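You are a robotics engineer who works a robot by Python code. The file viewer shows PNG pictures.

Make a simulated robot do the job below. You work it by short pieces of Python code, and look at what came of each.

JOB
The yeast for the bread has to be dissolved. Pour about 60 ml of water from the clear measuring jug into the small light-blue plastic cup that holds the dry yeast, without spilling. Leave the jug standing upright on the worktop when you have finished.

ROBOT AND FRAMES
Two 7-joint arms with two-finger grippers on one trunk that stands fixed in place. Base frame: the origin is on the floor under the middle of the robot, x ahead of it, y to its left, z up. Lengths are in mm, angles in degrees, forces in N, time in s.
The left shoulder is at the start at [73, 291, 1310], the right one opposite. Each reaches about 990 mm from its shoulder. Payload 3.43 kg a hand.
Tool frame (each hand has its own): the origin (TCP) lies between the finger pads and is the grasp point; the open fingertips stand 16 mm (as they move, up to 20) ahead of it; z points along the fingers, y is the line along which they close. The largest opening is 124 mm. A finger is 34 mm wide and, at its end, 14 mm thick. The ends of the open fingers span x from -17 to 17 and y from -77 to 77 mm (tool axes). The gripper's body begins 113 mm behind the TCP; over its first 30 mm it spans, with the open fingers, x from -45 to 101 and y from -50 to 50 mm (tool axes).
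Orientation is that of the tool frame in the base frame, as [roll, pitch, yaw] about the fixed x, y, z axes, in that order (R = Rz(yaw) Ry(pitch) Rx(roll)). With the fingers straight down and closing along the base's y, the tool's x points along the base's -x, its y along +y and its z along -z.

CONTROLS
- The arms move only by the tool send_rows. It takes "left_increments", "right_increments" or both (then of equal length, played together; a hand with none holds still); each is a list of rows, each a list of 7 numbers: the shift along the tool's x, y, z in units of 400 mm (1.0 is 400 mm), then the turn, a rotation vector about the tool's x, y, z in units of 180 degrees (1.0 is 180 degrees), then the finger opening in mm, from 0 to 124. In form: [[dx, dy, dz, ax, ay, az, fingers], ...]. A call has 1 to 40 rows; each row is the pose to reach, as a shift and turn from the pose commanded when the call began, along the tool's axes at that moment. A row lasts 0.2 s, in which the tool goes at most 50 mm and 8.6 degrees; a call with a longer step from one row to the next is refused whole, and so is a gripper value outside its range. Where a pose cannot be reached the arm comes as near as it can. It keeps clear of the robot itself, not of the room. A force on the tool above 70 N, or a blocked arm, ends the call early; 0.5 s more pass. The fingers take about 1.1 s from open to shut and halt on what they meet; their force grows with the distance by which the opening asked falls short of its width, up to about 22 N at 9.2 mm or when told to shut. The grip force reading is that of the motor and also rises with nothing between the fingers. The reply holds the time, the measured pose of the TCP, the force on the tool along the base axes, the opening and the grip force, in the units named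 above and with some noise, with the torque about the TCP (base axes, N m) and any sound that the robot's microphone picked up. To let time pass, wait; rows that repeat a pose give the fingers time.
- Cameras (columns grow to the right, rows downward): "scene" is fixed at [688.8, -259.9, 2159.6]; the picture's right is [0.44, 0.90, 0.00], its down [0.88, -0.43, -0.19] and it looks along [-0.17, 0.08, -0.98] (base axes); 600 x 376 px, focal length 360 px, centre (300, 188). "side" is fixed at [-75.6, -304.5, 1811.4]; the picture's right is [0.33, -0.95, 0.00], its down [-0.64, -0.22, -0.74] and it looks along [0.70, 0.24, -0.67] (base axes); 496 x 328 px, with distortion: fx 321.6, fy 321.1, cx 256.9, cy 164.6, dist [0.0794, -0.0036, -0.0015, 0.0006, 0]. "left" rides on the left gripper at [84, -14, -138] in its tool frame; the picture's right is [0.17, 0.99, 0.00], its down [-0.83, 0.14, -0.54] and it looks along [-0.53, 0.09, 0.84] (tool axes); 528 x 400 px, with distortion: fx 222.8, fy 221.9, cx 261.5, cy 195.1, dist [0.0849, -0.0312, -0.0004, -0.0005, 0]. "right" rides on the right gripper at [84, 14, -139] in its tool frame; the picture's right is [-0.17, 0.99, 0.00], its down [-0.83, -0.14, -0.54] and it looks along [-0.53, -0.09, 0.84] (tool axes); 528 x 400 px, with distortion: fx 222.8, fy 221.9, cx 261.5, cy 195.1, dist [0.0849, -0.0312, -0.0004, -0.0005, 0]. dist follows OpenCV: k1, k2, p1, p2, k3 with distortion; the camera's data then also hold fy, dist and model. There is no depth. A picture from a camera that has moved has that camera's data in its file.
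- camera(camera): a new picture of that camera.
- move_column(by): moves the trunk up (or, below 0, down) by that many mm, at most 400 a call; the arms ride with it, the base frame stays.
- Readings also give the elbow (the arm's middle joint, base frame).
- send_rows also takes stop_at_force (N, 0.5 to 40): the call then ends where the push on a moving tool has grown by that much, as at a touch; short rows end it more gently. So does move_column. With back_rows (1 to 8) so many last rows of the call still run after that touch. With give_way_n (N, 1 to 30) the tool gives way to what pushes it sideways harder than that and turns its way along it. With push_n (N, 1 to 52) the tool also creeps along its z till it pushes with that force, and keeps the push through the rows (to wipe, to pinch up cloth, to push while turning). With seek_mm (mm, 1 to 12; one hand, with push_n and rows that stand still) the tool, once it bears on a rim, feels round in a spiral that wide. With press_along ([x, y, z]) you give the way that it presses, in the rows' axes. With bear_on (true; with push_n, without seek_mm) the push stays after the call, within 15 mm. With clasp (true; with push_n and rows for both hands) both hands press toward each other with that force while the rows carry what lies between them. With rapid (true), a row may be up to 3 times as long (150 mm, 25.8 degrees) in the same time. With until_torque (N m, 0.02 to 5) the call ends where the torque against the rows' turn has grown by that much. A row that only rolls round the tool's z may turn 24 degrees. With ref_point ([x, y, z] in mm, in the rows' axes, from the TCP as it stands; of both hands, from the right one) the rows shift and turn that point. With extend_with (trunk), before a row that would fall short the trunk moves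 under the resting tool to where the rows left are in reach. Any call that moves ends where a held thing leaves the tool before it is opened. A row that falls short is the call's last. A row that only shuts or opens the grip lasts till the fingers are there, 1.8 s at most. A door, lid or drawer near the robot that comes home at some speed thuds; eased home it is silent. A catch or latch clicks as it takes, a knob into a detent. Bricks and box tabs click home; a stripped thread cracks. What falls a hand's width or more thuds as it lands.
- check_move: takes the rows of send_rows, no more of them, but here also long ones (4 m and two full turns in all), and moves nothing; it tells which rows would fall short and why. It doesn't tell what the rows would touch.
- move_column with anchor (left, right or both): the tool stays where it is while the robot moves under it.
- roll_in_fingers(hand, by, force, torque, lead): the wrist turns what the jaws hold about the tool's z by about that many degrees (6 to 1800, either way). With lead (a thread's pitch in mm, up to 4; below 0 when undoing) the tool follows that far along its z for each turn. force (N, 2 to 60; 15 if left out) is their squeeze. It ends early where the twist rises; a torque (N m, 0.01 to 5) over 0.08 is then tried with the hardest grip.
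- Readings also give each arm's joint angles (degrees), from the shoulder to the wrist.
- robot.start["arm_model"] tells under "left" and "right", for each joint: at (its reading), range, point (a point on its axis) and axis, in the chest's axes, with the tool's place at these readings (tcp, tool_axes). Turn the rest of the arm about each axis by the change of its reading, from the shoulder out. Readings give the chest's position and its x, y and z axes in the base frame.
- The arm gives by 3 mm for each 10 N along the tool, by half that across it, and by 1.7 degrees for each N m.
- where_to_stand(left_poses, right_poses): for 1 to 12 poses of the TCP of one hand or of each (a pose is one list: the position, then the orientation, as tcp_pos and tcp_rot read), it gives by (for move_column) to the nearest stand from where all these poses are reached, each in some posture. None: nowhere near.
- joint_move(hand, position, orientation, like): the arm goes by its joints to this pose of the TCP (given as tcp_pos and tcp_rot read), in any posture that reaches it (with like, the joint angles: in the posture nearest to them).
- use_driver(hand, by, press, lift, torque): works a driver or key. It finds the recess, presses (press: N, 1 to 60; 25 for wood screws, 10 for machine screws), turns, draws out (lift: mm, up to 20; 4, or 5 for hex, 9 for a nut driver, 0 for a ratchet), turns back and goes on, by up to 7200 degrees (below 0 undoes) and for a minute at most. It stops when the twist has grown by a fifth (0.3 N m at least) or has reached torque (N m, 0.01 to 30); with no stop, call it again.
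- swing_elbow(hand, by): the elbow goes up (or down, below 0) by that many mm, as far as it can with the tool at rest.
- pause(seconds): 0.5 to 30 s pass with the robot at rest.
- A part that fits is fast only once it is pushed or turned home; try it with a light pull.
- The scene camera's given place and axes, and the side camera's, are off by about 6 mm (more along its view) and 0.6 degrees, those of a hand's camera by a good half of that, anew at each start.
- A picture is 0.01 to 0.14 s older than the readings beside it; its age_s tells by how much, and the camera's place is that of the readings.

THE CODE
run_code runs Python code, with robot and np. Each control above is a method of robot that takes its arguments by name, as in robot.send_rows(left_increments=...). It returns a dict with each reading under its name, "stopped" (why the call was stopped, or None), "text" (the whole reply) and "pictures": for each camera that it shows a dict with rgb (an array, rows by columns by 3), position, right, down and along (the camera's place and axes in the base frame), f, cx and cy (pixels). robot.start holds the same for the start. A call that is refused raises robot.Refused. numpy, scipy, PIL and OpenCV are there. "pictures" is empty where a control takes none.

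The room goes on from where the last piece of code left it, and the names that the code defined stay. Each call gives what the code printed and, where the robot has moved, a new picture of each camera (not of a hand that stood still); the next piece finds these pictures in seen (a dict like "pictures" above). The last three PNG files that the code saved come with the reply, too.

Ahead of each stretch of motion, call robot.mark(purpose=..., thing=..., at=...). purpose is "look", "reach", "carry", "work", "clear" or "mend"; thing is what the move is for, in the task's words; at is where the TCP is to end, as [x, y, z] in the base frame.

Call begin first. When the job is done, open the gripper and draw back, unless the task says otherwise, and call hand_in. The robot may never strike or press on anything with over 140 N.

Request:
begin()

```text
The code runs in /workdir/runs/start0.
time_s: 0.0
left_tcp_pos: [388.0, 370.5, 1297.6]
left_tcp_rot: [180.0, 0.0, -180.0]
left_ft_force: [0.2, -0.4, 0.1]
left_wrist_torque: [-0.03, 0.01, -0.02]
left_width: 124.1
left_gripper_force: 0.1
left_joint angles: [21.6, 141.0, 32.9, 122.4, -72.1, 53.1, 149.4]
left_elbow: [121.9, 519.8, 1615.9]
right_tcp_pos: [480.0, -516.3, 1261.0]
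right_tcp_rot: [-179.9, 0.0, 180.0]
right_ft_force: [0.1, 1.0, 1.1]
right_wrist_torque: [-0.01, -0.01, -0.01]
right_width: 124.2
right_gripper_force: 0.1
right_joint angles: [10.5, 140.2, 16.2, 98.4, -73.7, 45.9, 120.0]
right_elbow: [185.7, -531.9, 1591.9]
trunk travel left (down, up): [-465.0, 126.0]
chest position: [55.1, 0.2, 1319.5]
chest axes: [[0.8966, -0.0002, -0.4428], [0.0002, 1.0, 0.0], [0.4428, -0.0001, 0.8966]]
at 0 s; pictures: scene, right, left, side
```

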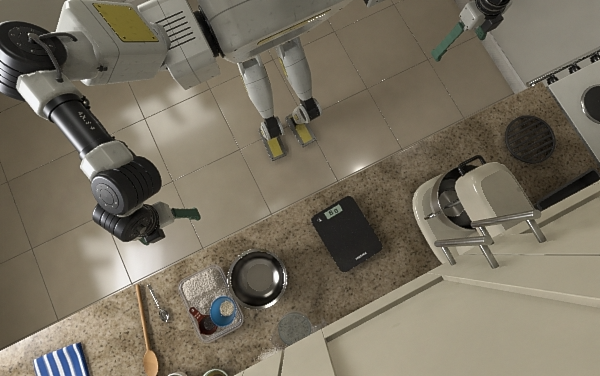

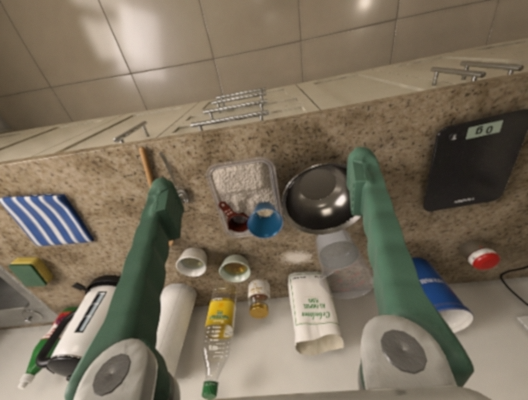

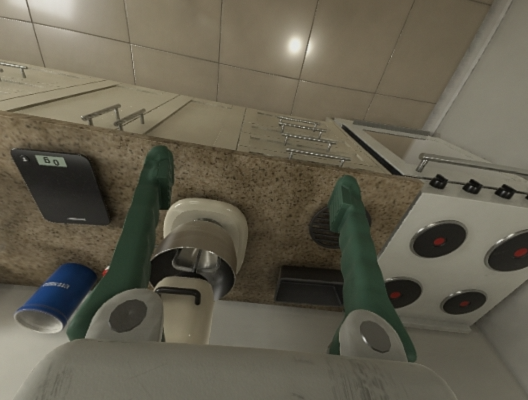

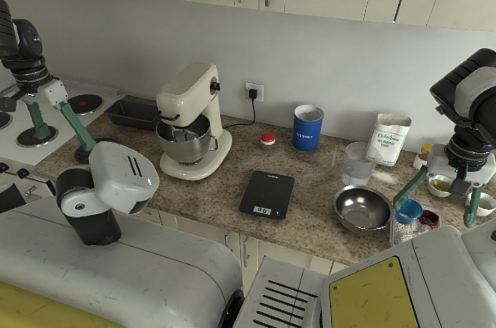

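```python
from PIL import Image
import cv2
print(robot.start.keys())
P=robot.start['pictures']
for k,v in P.items():
    print(k,{a:b for a,b in v.items() if a!='rgb'})
def crop(pic,box,s,name):
    im=Image.fromarray(pic['rgb'] if isinstance(pic,dict) else pic).crop(box)
    im=im.resize((int(im.width*s),int(im.height*s)),Image.BICUBIC); im.save(name)
crop(P['scene'],(150,220,350,376),6,'a.png')
crop(P['right'],(170,140,400,340),5,'b.png')
crop(P['side'],(310,100,496,260),6,'c.png')
print(robot.start['arm_model'])
```

```text
dict_keys(['stopped', 'text', 'time_s', 'left_tcp_pos', 'left_tcp_rot', 'left_ft_force', 'left_wrist_torque', 'left_width', 'left_gripper_force', 'left_joint angles', 'left_elbow', 'right_tcp_pos', 'right_tcp_rot', 'right_ft_force', 'right_wrist_torque', 'right_width', 'right_gripper_force', 'right_joint angles', 'right_elbow', 'trunk travel left (down, up)', 'chest position', 'chest axes', 'pictures', 'arm_model'])
scene {'position': array([ 688.8, -259.9, 2159.6]), 'right': array([0.443 , 0.8965, 0.    ]), 'down': array([ 0.8804, -0.435 , -0.1887]), 'along': array([-0.1692,  0.0836, -0.982 ]), 'f': 360.4, 'cx': 300.0, 'cy': 188.0, 'age_s': 0.061}
right {'position': array([ 397.3, -500.6, 1399.6]), 'right': array([0.1659, 0.9861, 0.    ]), 'down': array([ 0.8314, -0.1399,  0.5377]), 'along': array([ 0.5303, -0.0892, -0.8431]), 'f': 222.8, 'cx': 261.5, 'cy': 195.1, 'fy': 221.9, 'dist': array([ 0.0849, -0.0312, -0.0004, -0.0005,  0.    ]), 'model': 'radial', 'age_s': 0.019}
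left {'position': array([ 304.5,  356.9, 1437.6]), 'right': array([-1.661e-01,  9.861e-01,  7.000e-04]), 'down': array([0.8303, 0.1395, 0.5395]), 'along': array([ 0.532 ,  0.0902, -0.8419]), 'f': 222.8, 'cx': 261.5, 'cy': 195.1, 'fy': 221.9, 'dist': array([ 0.0849, -0.0312, -0.0004, -0.0005,  0.    ]), 'model': 'radial', 'age_s': 0.03}
side {'position': array([ -75.6, -304.5, 1811.4]), 'right': array([ 0.326 , -0.9454,  0.    ]), 'down': array([-0.6355, -0.2191, -0.7404]), 'along': array([ 0.6999,  0.2414, -0.6722]), 'f': 321.6, 'cx': 256.9, 'cy': 164.6, 'fy': 321.1, 'dist': array([ 0.0794, -0.0036, -0.0015,  0.0006,  0.    ]), 'model': 'radial', 'age_s': 0.068}
{'left': {'at': [21.63, 140.96, 32.89, 122.42, -72.07, 53.11, 149.42], 'range': [[-66.0, 170.0], [-23.0, 147.0], [-147.0, 147.0], [2.0, 144.0], [-84.0, 84.0], [-115.0, 115.0], [-172.0, 172.0]], 'point': [[20.0, 216.0, 0.0], [20.0, 291.0, 0.0], [-13.1, 363.7, 83.4], [-69.2, 519.8, 298.0], [128.4, 338.9, 367.6], [199.3, 371.5, 348.8], [223.7, 371.5, 299.5]], 'axis': [[0.0, -1.0, 0.0], [0.9296, 0.0, 0.3686], [0.2863, -0.6298, -0.722], [0.6998, 0.6522, -0.2914], [-0.1092, -0.3055, -0.9459], [-0.4563, 0.8608, -0.2253], [-0.4428, 0.0, 0.8966]], 'slides': [False, False, False, False, False, False, False], 'tcp': [307.8, 371.5, 129.2], 'tool_axes': [[-0.8966, -0.0001, -0.4428], [0.0, 1.0, -0.0001], [0.4428, 0.0, -0.8966]]}, 'right': {'at': [10.54, 140.18, 16.23, 98.35, -73.74, 45.95, 119.99], 'range': [[-66.0, 170.0], [-23.0, 147.0], [-147.0, 147.0], [2.0, 144.0], [-84.0, 84.0], [-115.0, 115.0], [-172.0, 172.0]], 'point': [[20.0, -216.1, 0.0], [20.0, -291.0, 0.0], [3.8, -364.9, 87.2], [-4.8, -530.5, 301.9], [248.4, -465.9, 393.0], [299.0, -515.8, 355.7], [323.3, -515.8, 306.4]], 'axis': [[0.0, -1.0, 0.0], [-0.9831, 0.0,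 -0.183], [-0.1405, -0.6403, 0.7551], [-0.3872, 0.7375, 0.5533], [-0.0067, -0.6024, 0.7982], [0.7767, 0.4996, 0.3836], [0.4428, 0.0001, -0.8966]], 'slides': [False, False, False, False, False, False, False], 'tcp': [407.5, -515.8, 136.0], 'tool_axes': [[-0.8966, 0.0002, -0.4428], [0.0002, 1.0, 0.0002], [0.4428, 0.0001, -0.8966]]}}
at 0 s; pictures: a.png, b.png, c.png
```

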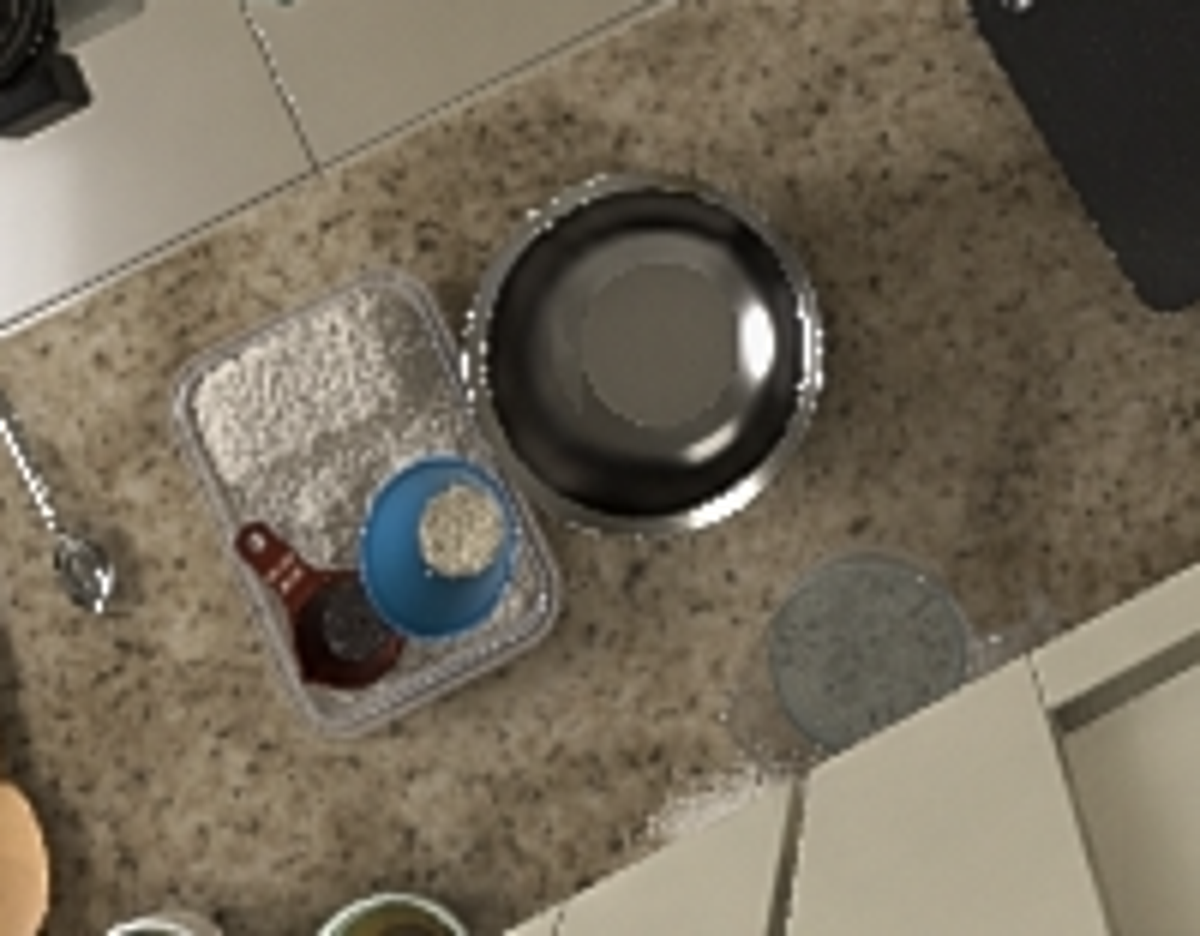

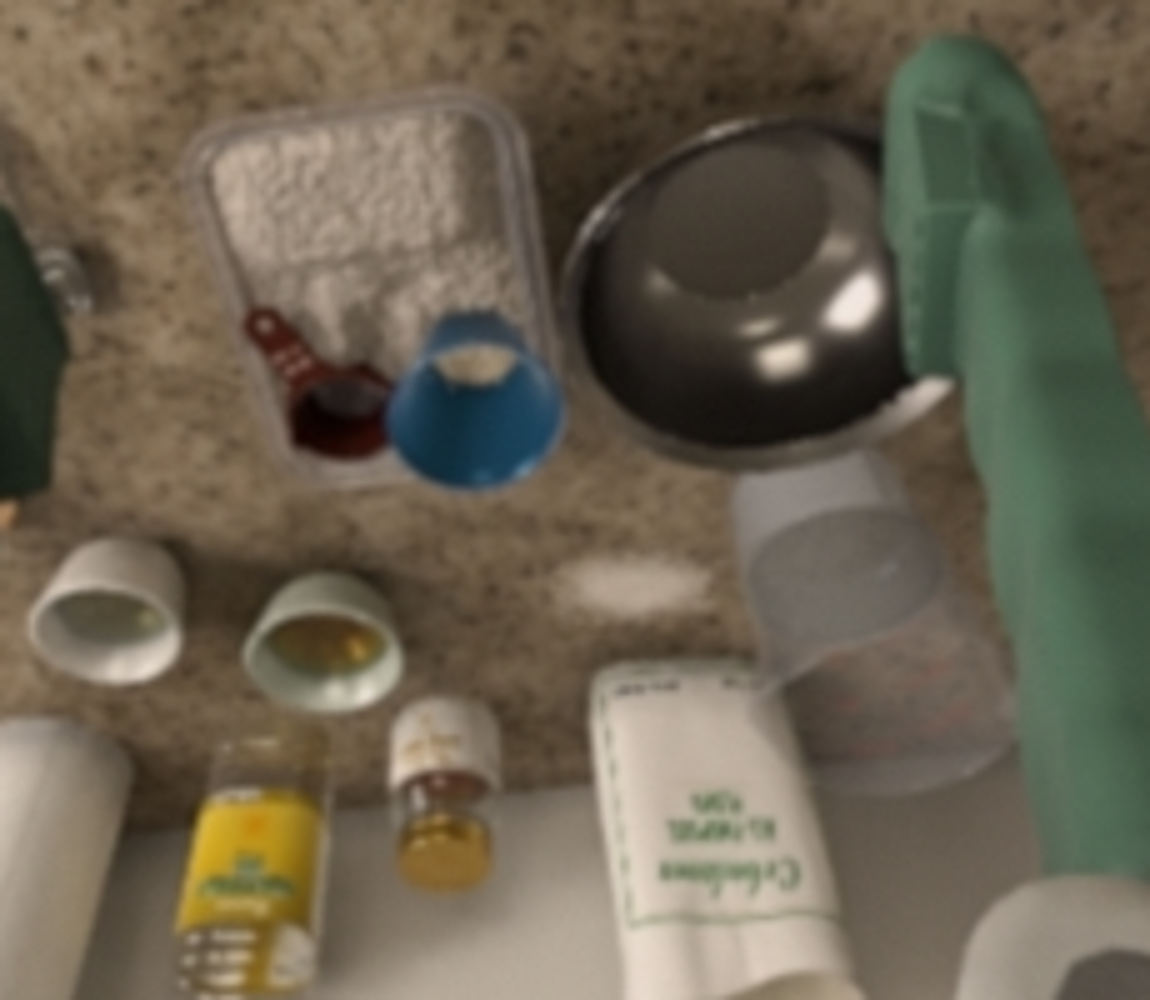

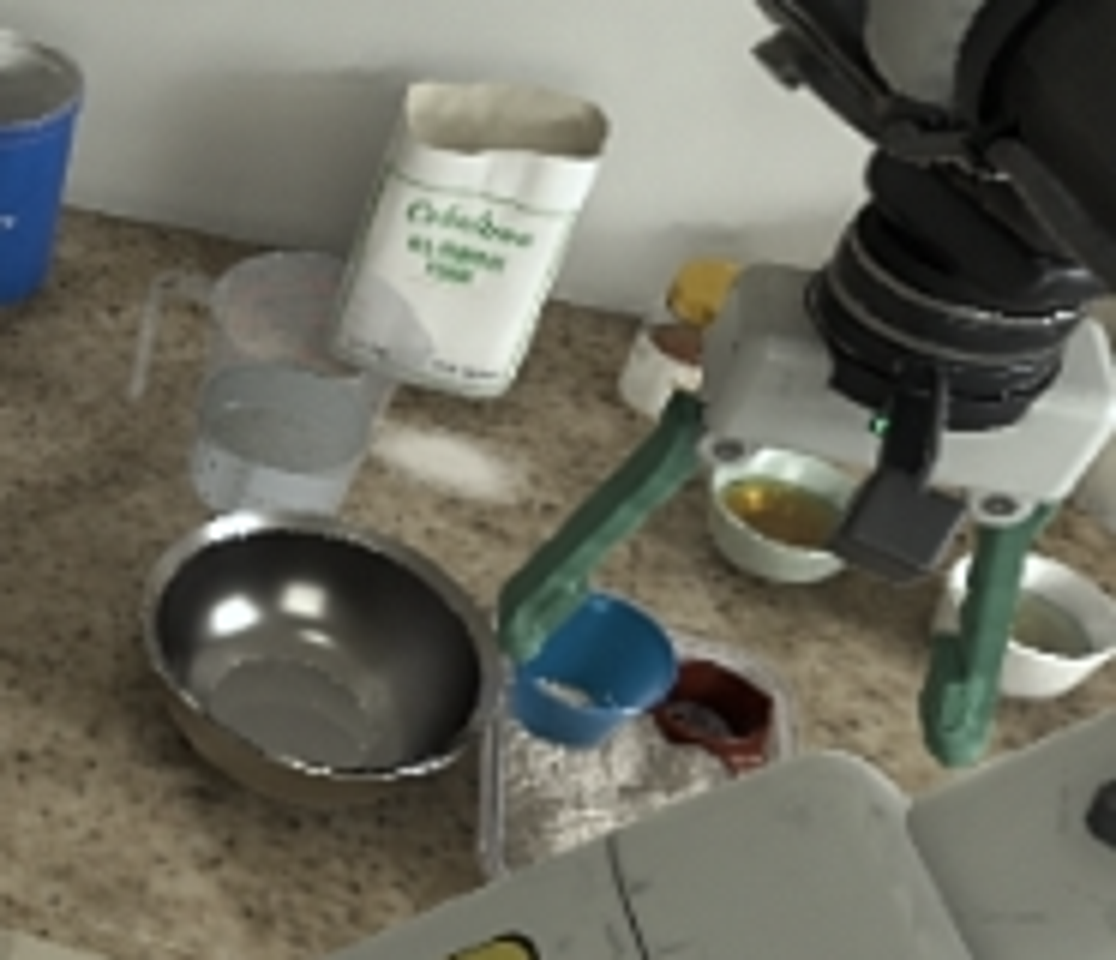

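```python
from scipy.spatial.transform import Rotation as Rot
from scipy.optimize import least_squares
def avg(cam,n=8):
    ps=[robot.camera(camera=cam)['pictures'][cam] for _ in range(n)]
    p=dict(ps[-1]); p['rgbf']=np.mean([q['rgb'].astype(float) for q in ps],0); p['rgb']=p['rgbf'].round().astype(np.uint8)
    for k in ['position','right','down','along']:
        p[k]=np.mean([q[k] for q in ps],0)
    return p
def K(p): return np.array([[p['f'],0,p['cx']],[0,p.get('fy',p['f']),p['cy']],[0,0,1.]])
def Rc(p): return np.array([p['right'],p['down'],p['along']])
def ray(p,u,v):
    x=cv2.undistortPoints(np.array([[[u,v]]],float),K(p),np.array(p.get('dist',np.zeros(5)),float))[0,0]
    d=Rc(p).T@np.array([x[0],x[1],1.]); return np.array(p['position'],float),d/np.linalg.norm(d)
def proj(p,X):
    X=np.atleast_2d(X).astype(float); c=(X-p['position'])@Rc(p).T
    return cv2.projectPoints(c,np.zeros(3),np.zeros(3),K(p),np.array(p.get('dist',np.zeros(5)),float))[0][:,0]
def onz(p,u,v,z):
    o,d=ray(p,u,v); return o+d*(z-o[2])/d[2]
def tri(obs):
    A=np.zeros((3,3));b=np.zeros(3);rs=[ray(*o) for o in obs]
    for o,d in rs:
        M=np.eye(3)-np.outer(d,d);A+=M;b+=M@o
    X=np.linalg.solve(A,b); return X,[np.linalg.norm(np.cross(X-o,d)) for o,d in rs]
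def zoom(p,box,s,name,gain=1,curves=None,grid=10):
    a=p.get('rgbf',p['rgb']).astype(np.float32)[box[1]:box[3],box[0]:box[2]]
    a=cv2.resize(a,None,fx=s,fy=s,interpolation=cv2.INTER_CUBIC)
    m=a.mean(); a=np.clip((a-m)*gain+(m if gain==1 else 128),0,255).astype(np.uint8).copy()
    if grid:
        for u in range((box[0]//grid+1)*grid,box[2],grid):
            x=int((u-box[0]+.5)*s); cv2.line(a,(x,0),(x,8),(255,255,0),1); cv2.putText(a,str(u),(x-12,20),0,.4,(255,255,0),1)
        for v in range((box[1]//grid+1)*grid,box[3],grid):
            y=int((v-box[1]+.5)*s); cv2.line(a,(0,y),(8,y),(255,255,0),1); cv2.putText(a,str(v),(10,y+4),0,.4,(255,255,0),1)
    for C in (curves or []):
        uv=(proj(p,C)-np.array(box[:2])+.5)*s
        for q in uv:
            if np.all(np.abs(q)<1e4): cv2.circle(a,(int(q[0]),int(q[1])),1,(255,0,255),-1)
    Image.fromarray(a).save(name)
np.set_printoptions(precision=2,suppress=True,linewidth=150)
S0={c:avg(c) for c in ['scene','side','right','left']}
zoom(S0['side'],(325,130,395,200),14,'a.png',2)
zoom(S0['right'],(300,220,390,310),11,'b.png',2)
zoom(S0['scene'],(255,295,335,365),14,'c.png',2)
print(robot.camera(camera='scene')['text'])
```

```text
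taken
at 0 s; pictures: a.png, b.png, c.png
```

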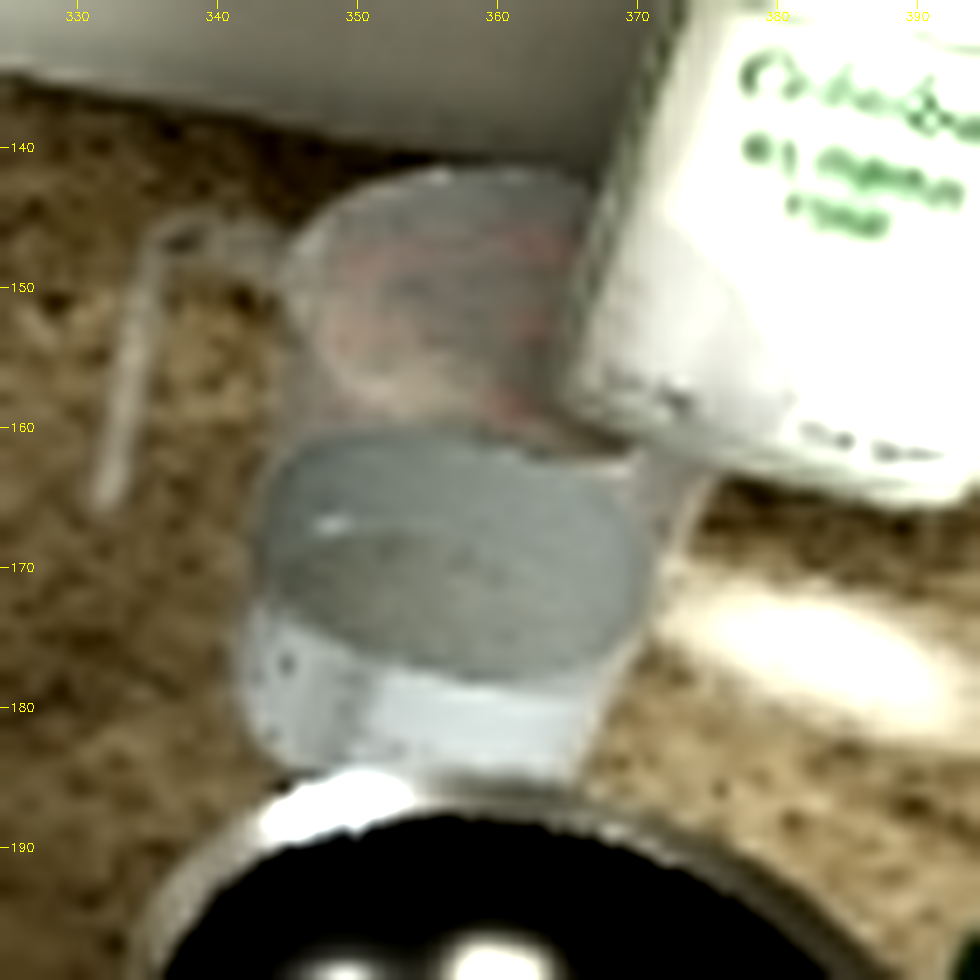

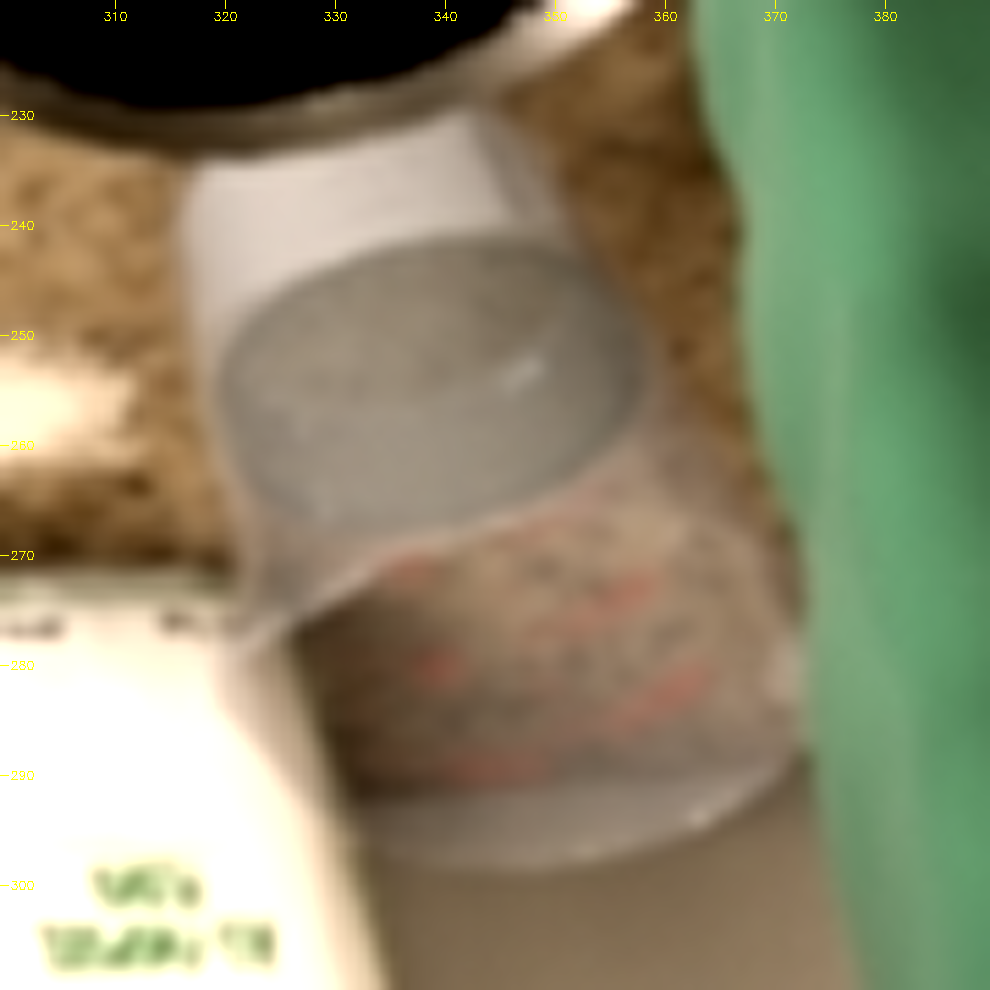

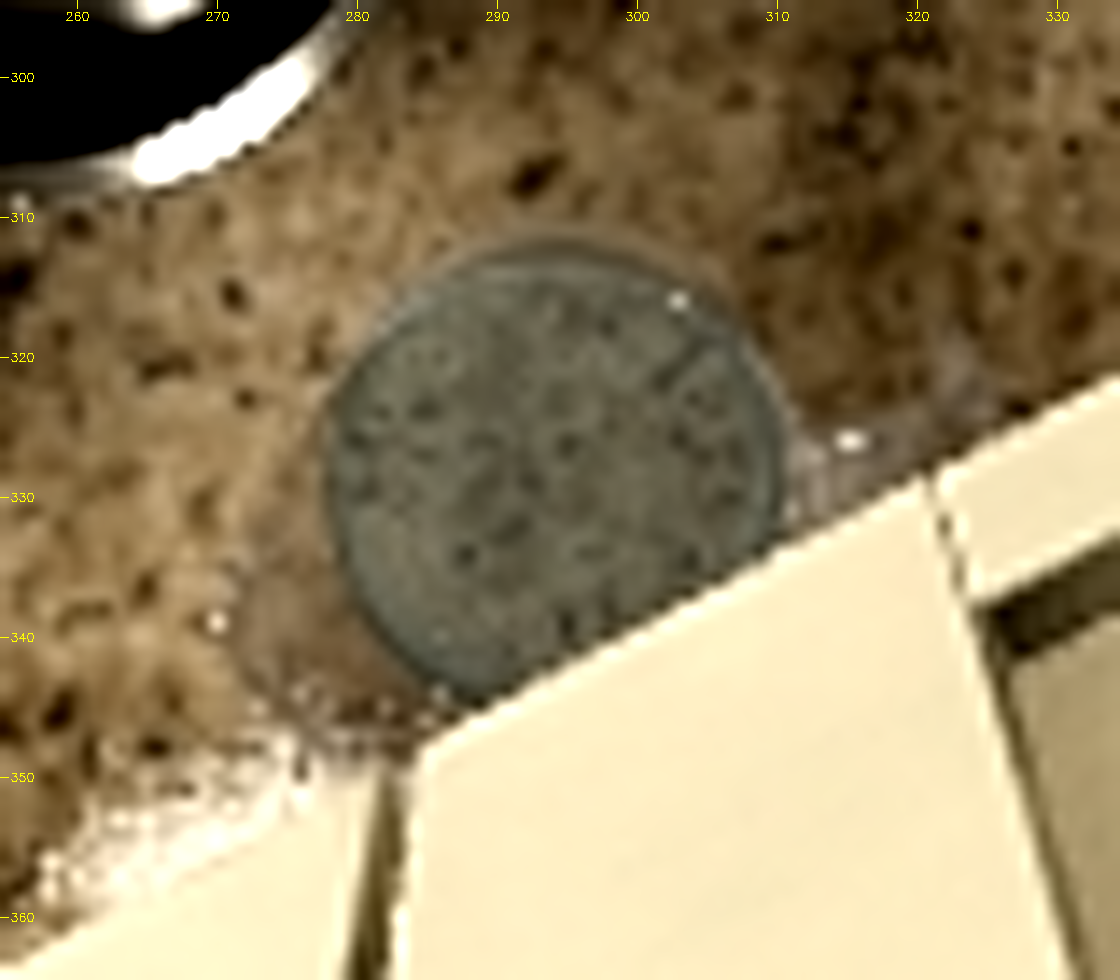

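```python
zoom(S0['side'],(380,185,450,250),14,'a.png',1)
zoom(S0['right'],(200,150,300,250),10,'b.png',1)
zoom(S0['scene'],(170,258,260,348),11,'c.png',1)
sc,sd,rt,lf=[S0[c] for c in ['scene','side','right','left']]
print(tri([(sc,294.2,328.5),(sd,356.5,169.3),(rt,338.8,254.5)]))
```

```text
(array([ 875.88, -371.5 ,  985.8 ]), [np.float64(1.4778923767947867), np.float64(4.849599590969533), np.float64(4.288520006676637)])
at 0 s; pictures: a.png, b.png, c.png
```

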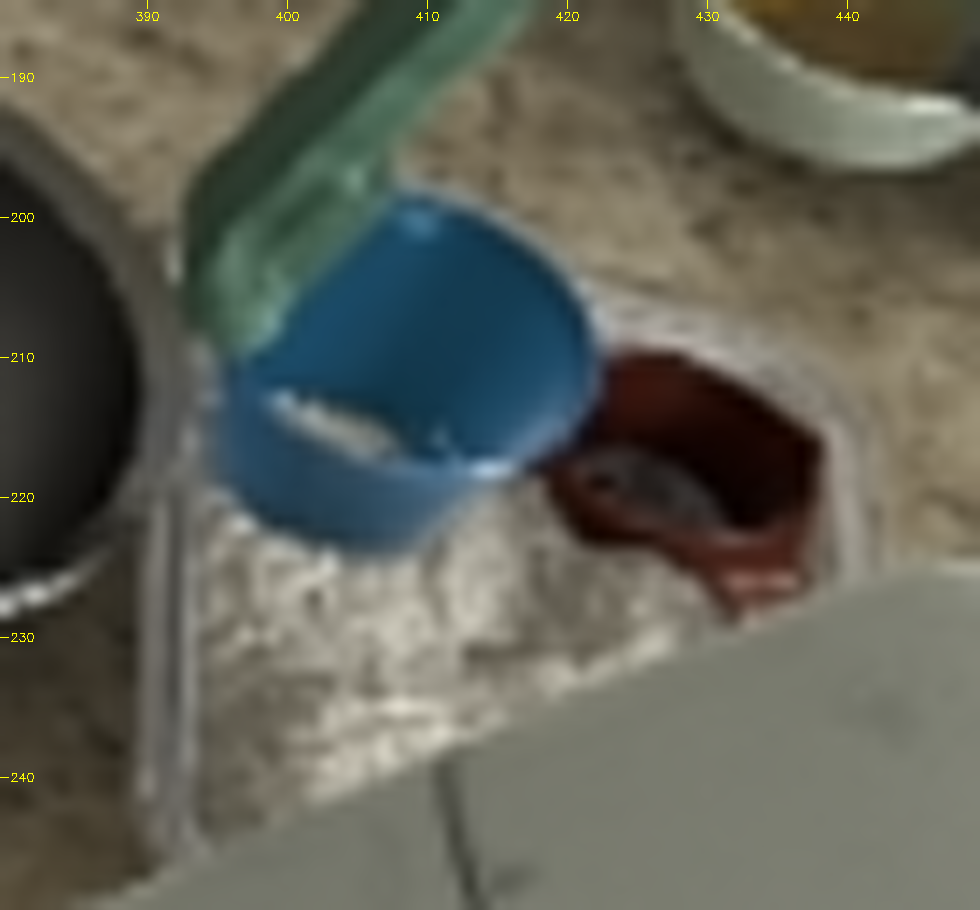

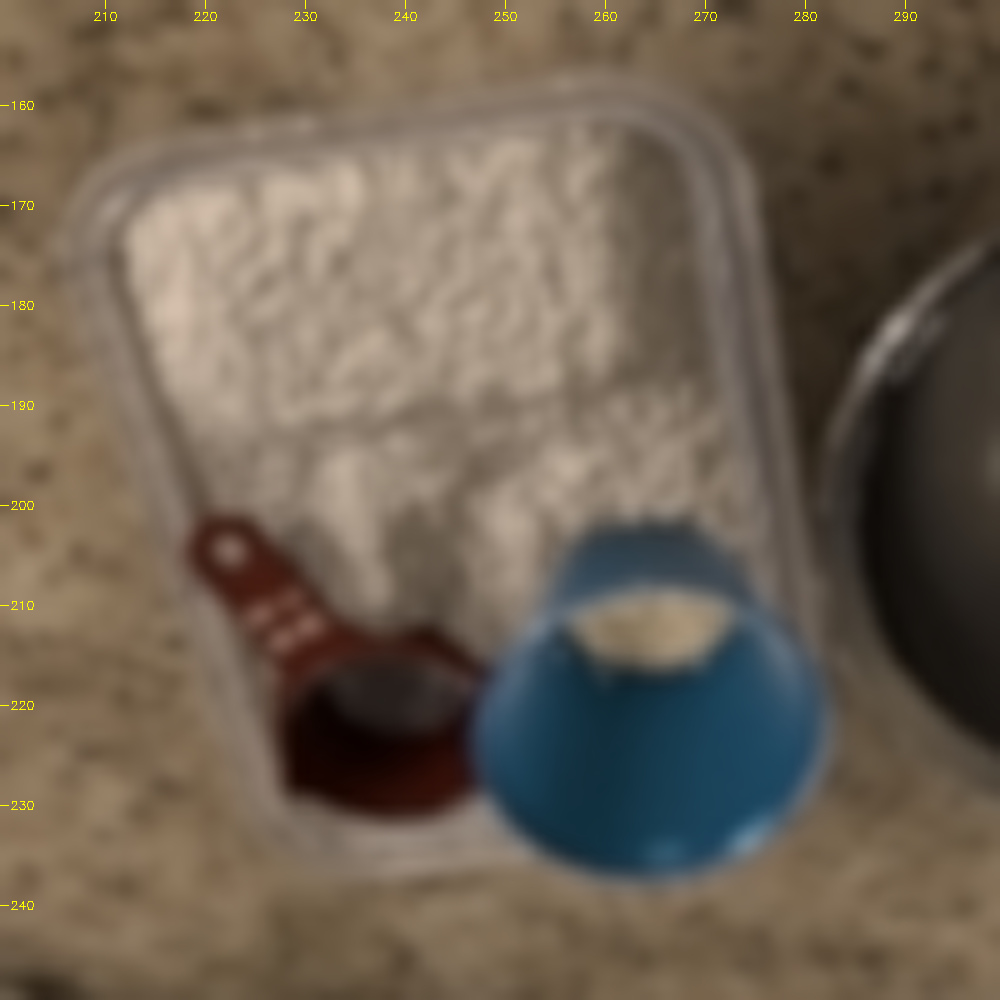

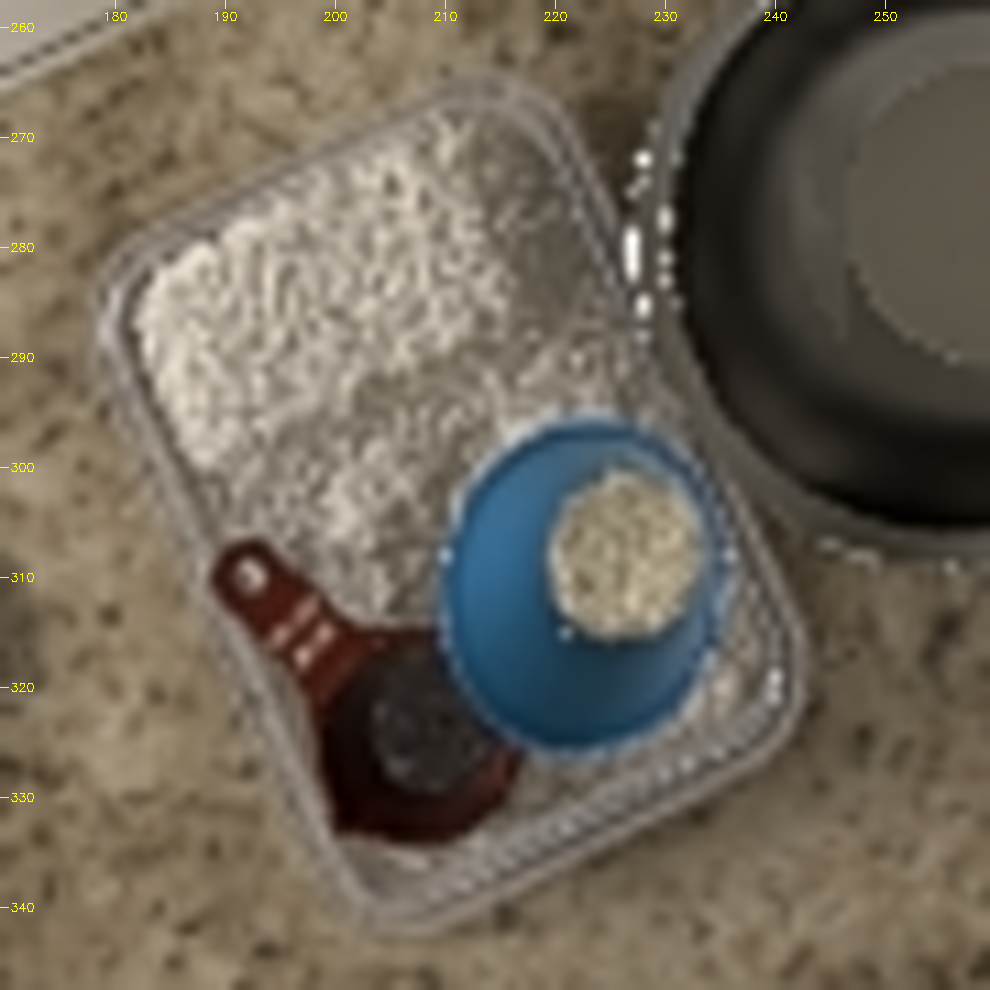

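```python
zoom(S0['side'],(225,125,310,230),9,'a.png',1)
zoom(S0['right'],(410,100,528,280),6,'b.png',1)
zoom(S0['scene'],(300,185,395,280),10,'c.png',1)
```

```text
at 0 s; pictures: a.png, b.png, c.png
```

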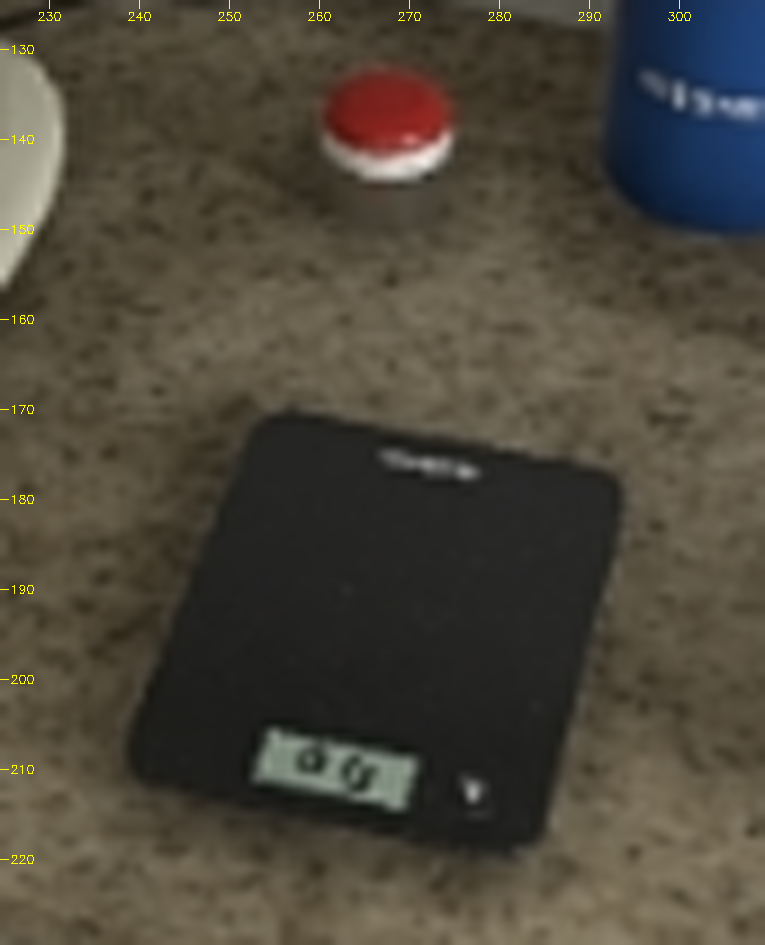

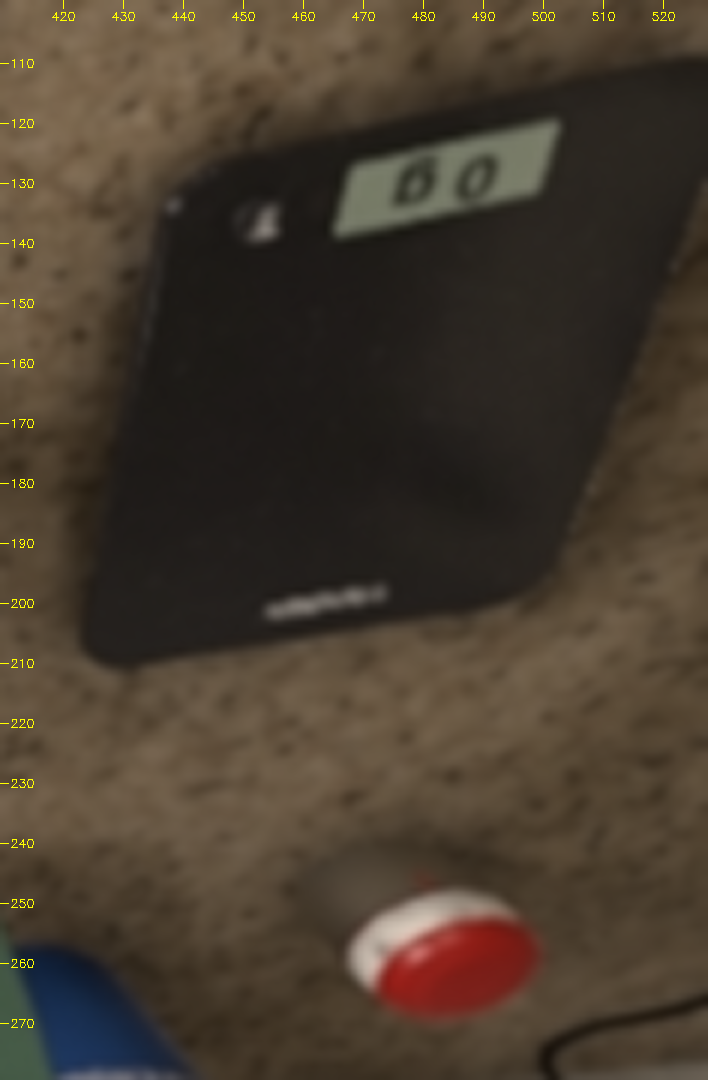

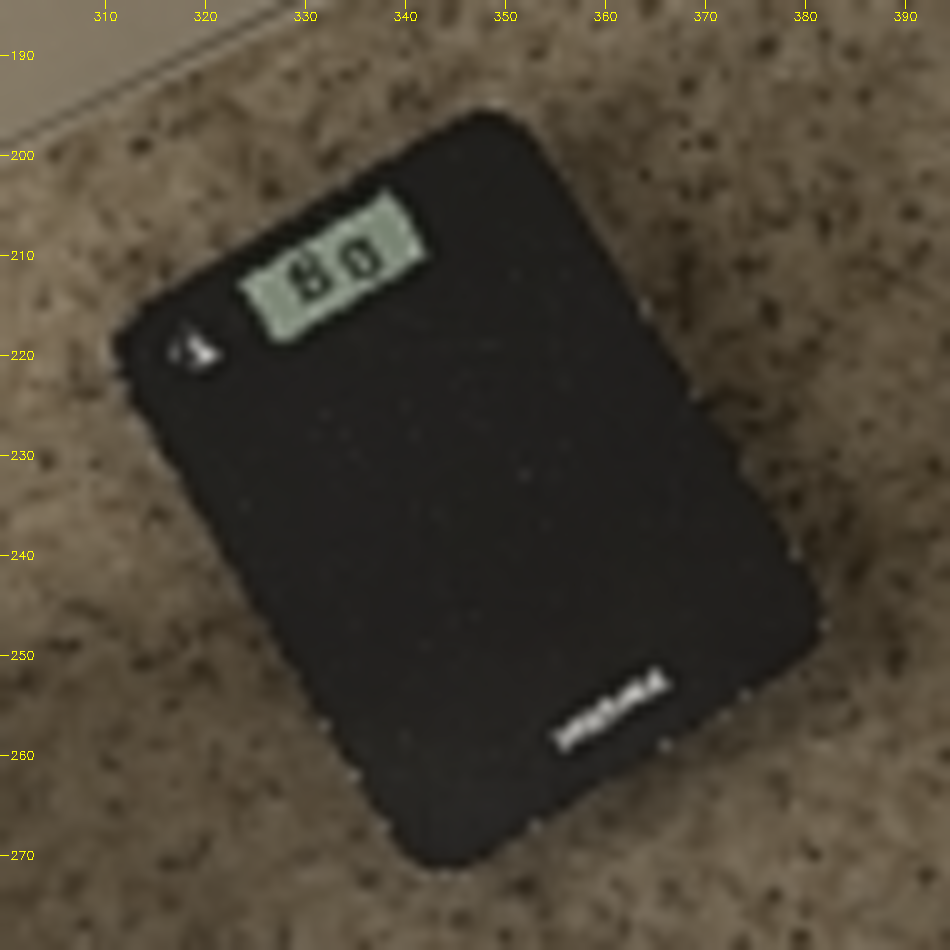

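```python
zoom(lf,(0,135,130,340),5,'a.png',1)
zoom(sd,(280,90,496,250),5,'b.png',1)
zoom(rt,(130,130,480,400),3.5,'c.png',1,grid=20)
L={
'd1':[(sc,323.2,212.5),(sd,269.7,214.6),(rt,467.9,126.6)],
'd2':[(sc,338.4,203.3),(sd,252.4,211.3),(rt,502.9,119.0)],
'd3':[(sc,342.4,210.0),(sd,254.2,205.4),(rt,499.3,131.6)],
'd4':[(sc,327.2,219.2),(sd,271.1,208.7),(rt,464.7,139.2)],
'logo':[(sc,360.7,255.4),(sd,272.2,176.2),(rt,463.7,199.8)],
'red':[(sd,267.6,136.8),(rt,485.8,261.0)],
'cup':[(sc,222.6,310.8),(sd,409.5,207.8),(rt,264.4,223.0)],
'hole':[(sc,192.3,309.8),(rt,222.4,204.5)],
'yeast':[(sc,226.4,307.9),(rt,264.6,209.5)],
'spout':[(sc,270.3,338.8),(sd,375.7,163),(rt,319.5,279.5)],
}
for k,v in L.items():
    X,e=tri(v); print(k,X,np.array(e))
```

```text
d1 [ 593.18 -123.3   948.09] [2.87 5.67 4.83]
d2 [588.78 -62.67 946.8 ] [3.66 5.6  5.23]
d3 [614.54 -60.54 947.41] [3.21 6.33 5.08]
d4 [ 619.28 -120.91  947.88] [2.97 6.42 5.06]
logo [775.64 -76.84 946.38] [3.29 6.3  5.59]
red [981.52  12.47 967.12] [3.63 3.63]
cup [ 728.4  -545.95 1000.53] [1.15 3.54 4.12]
hole [ 684.13 -641.87  960.37] [1.94 1.94]
yeast [ 727.87 -546.33  943.11] [2.07 2.07]
spout [ 859.58 -434.04 1057.08] [ 5.17 13.72  9.78]
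at 0 s; pictures: a.png, b.png, c.png
```

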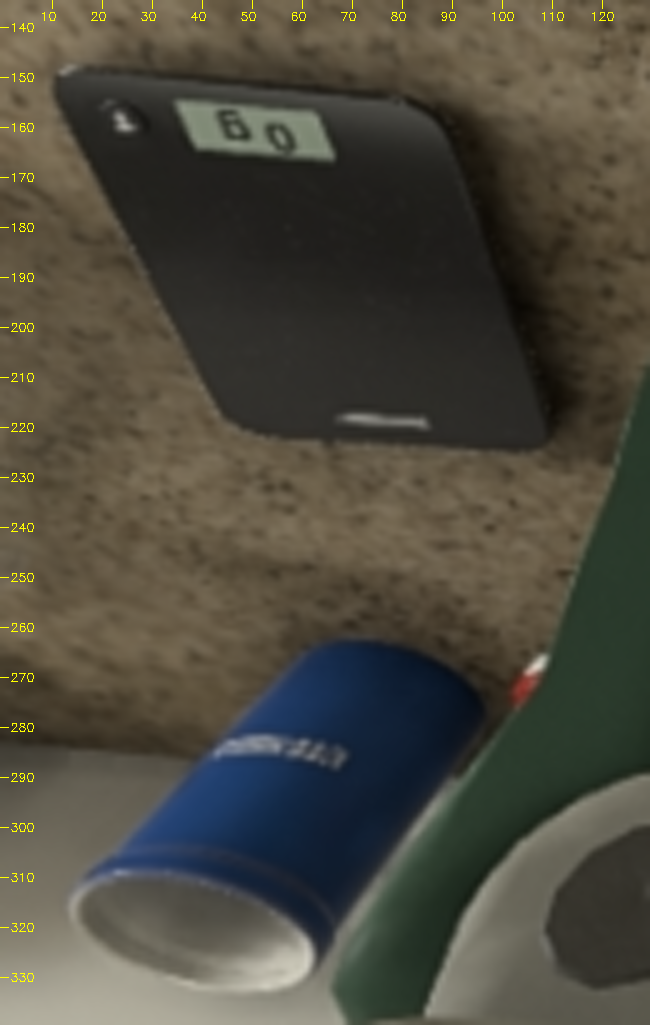

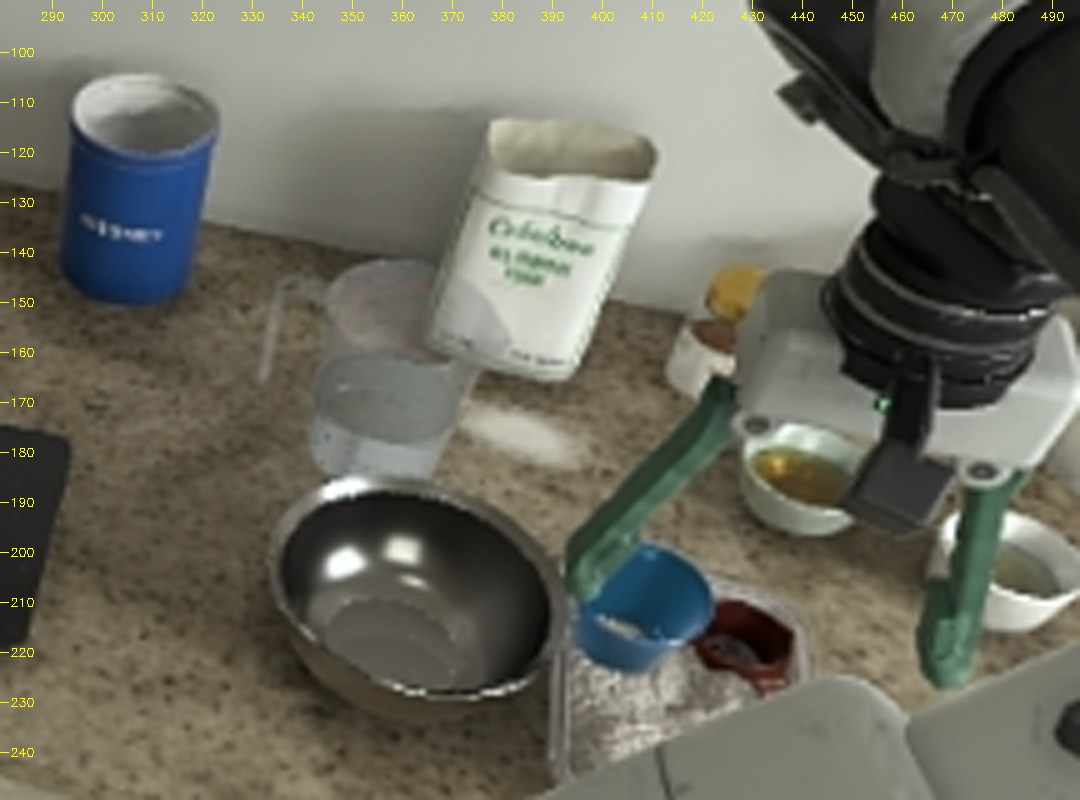

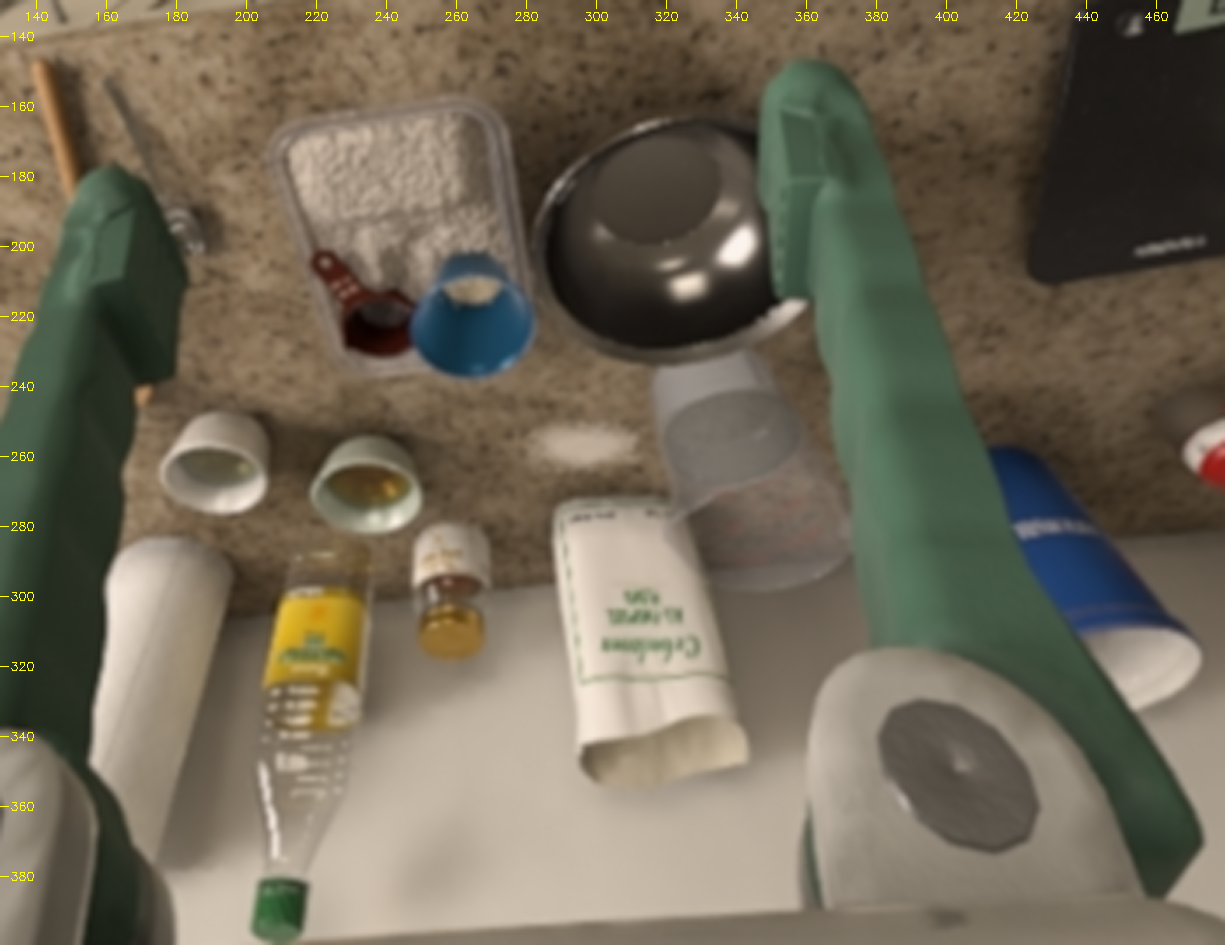

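```python
for k,v in {'d1':(34.3,154.5),'d2':(63.1,156.6),'d3':(66.9,166.8),'d4':(38.5,164.8),'logo':(76.0,218.6)}.items():
    L[k].append((lf,)+v); X,e=tri(L[k]); print(k,X,np.array(e))
def ortho(p,z,xr=(480,1160),yr=(-1000,500),res=1.5):
    xs=np.arange(xr[1],xr[0],-res); ys=np.arange(yr[1],yr[0],-res)
    Y,X=np.meshgrid(ys,xs); Pn=np.stack([X,Y,np.full_like(X,z)],-1).reshape(-1,3)
    uv=fproj(p,Pn).reshape(X.shape+(2,)).astype(np.float32)
    return cv2.remap(p.get('rgbf',p['rgb']).astype(np.float32),uv[...,0],uv[...,1],cv2.INTER_CUBIC)
def fproj(p,X):
    c=(np.atleast_2d(X)-p['position'])@Rc(p).T
    x=c[:,0]/c[:,2];y=c[:,1]/c[:,2];k1,k2,p1,p2,k3=p.get('dist',np.zeros(5));r2=x*x+y*y
    g=1+k1*r2+k2*r2*r2
    xd=x*g+2*p1*x*y+p2*(r2+2*x*x); yd=y*g+p1*(r2+2*y*y)+2*p2*x*y
    return np.stack([p['f']*xd+p['cx'],p.get('fy',p['f'])*yd+p['cy']],-1)
proj=fproj
O=[ortho(p,925) for p in (sc,sd,rt,lf)]
Image.fromarray(np.clip(np.vstack([np.hstack(O[:2]),np.hstack(O[2:])]),0,255).astype(np.uint8)).save('a.png')
```

```text
d1 [ 595.91 -119.8   940.73] [6.92 6.33 2.87 4.27]
d2 [590.9  -59.22 940.52] [6.92 6.06 3.53 3.72]
d3 [616.58 -57.34 941.54] [6.36 6.77 3.4  3.46]
d4 [ 621.63 -117.98  941.68] [6.41 6.78 3.39 3.54]
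logo [777.24 -75.09 942.72] [4.84 6.69 4.65 2.28]
at 0 s; pictures: a.png
```

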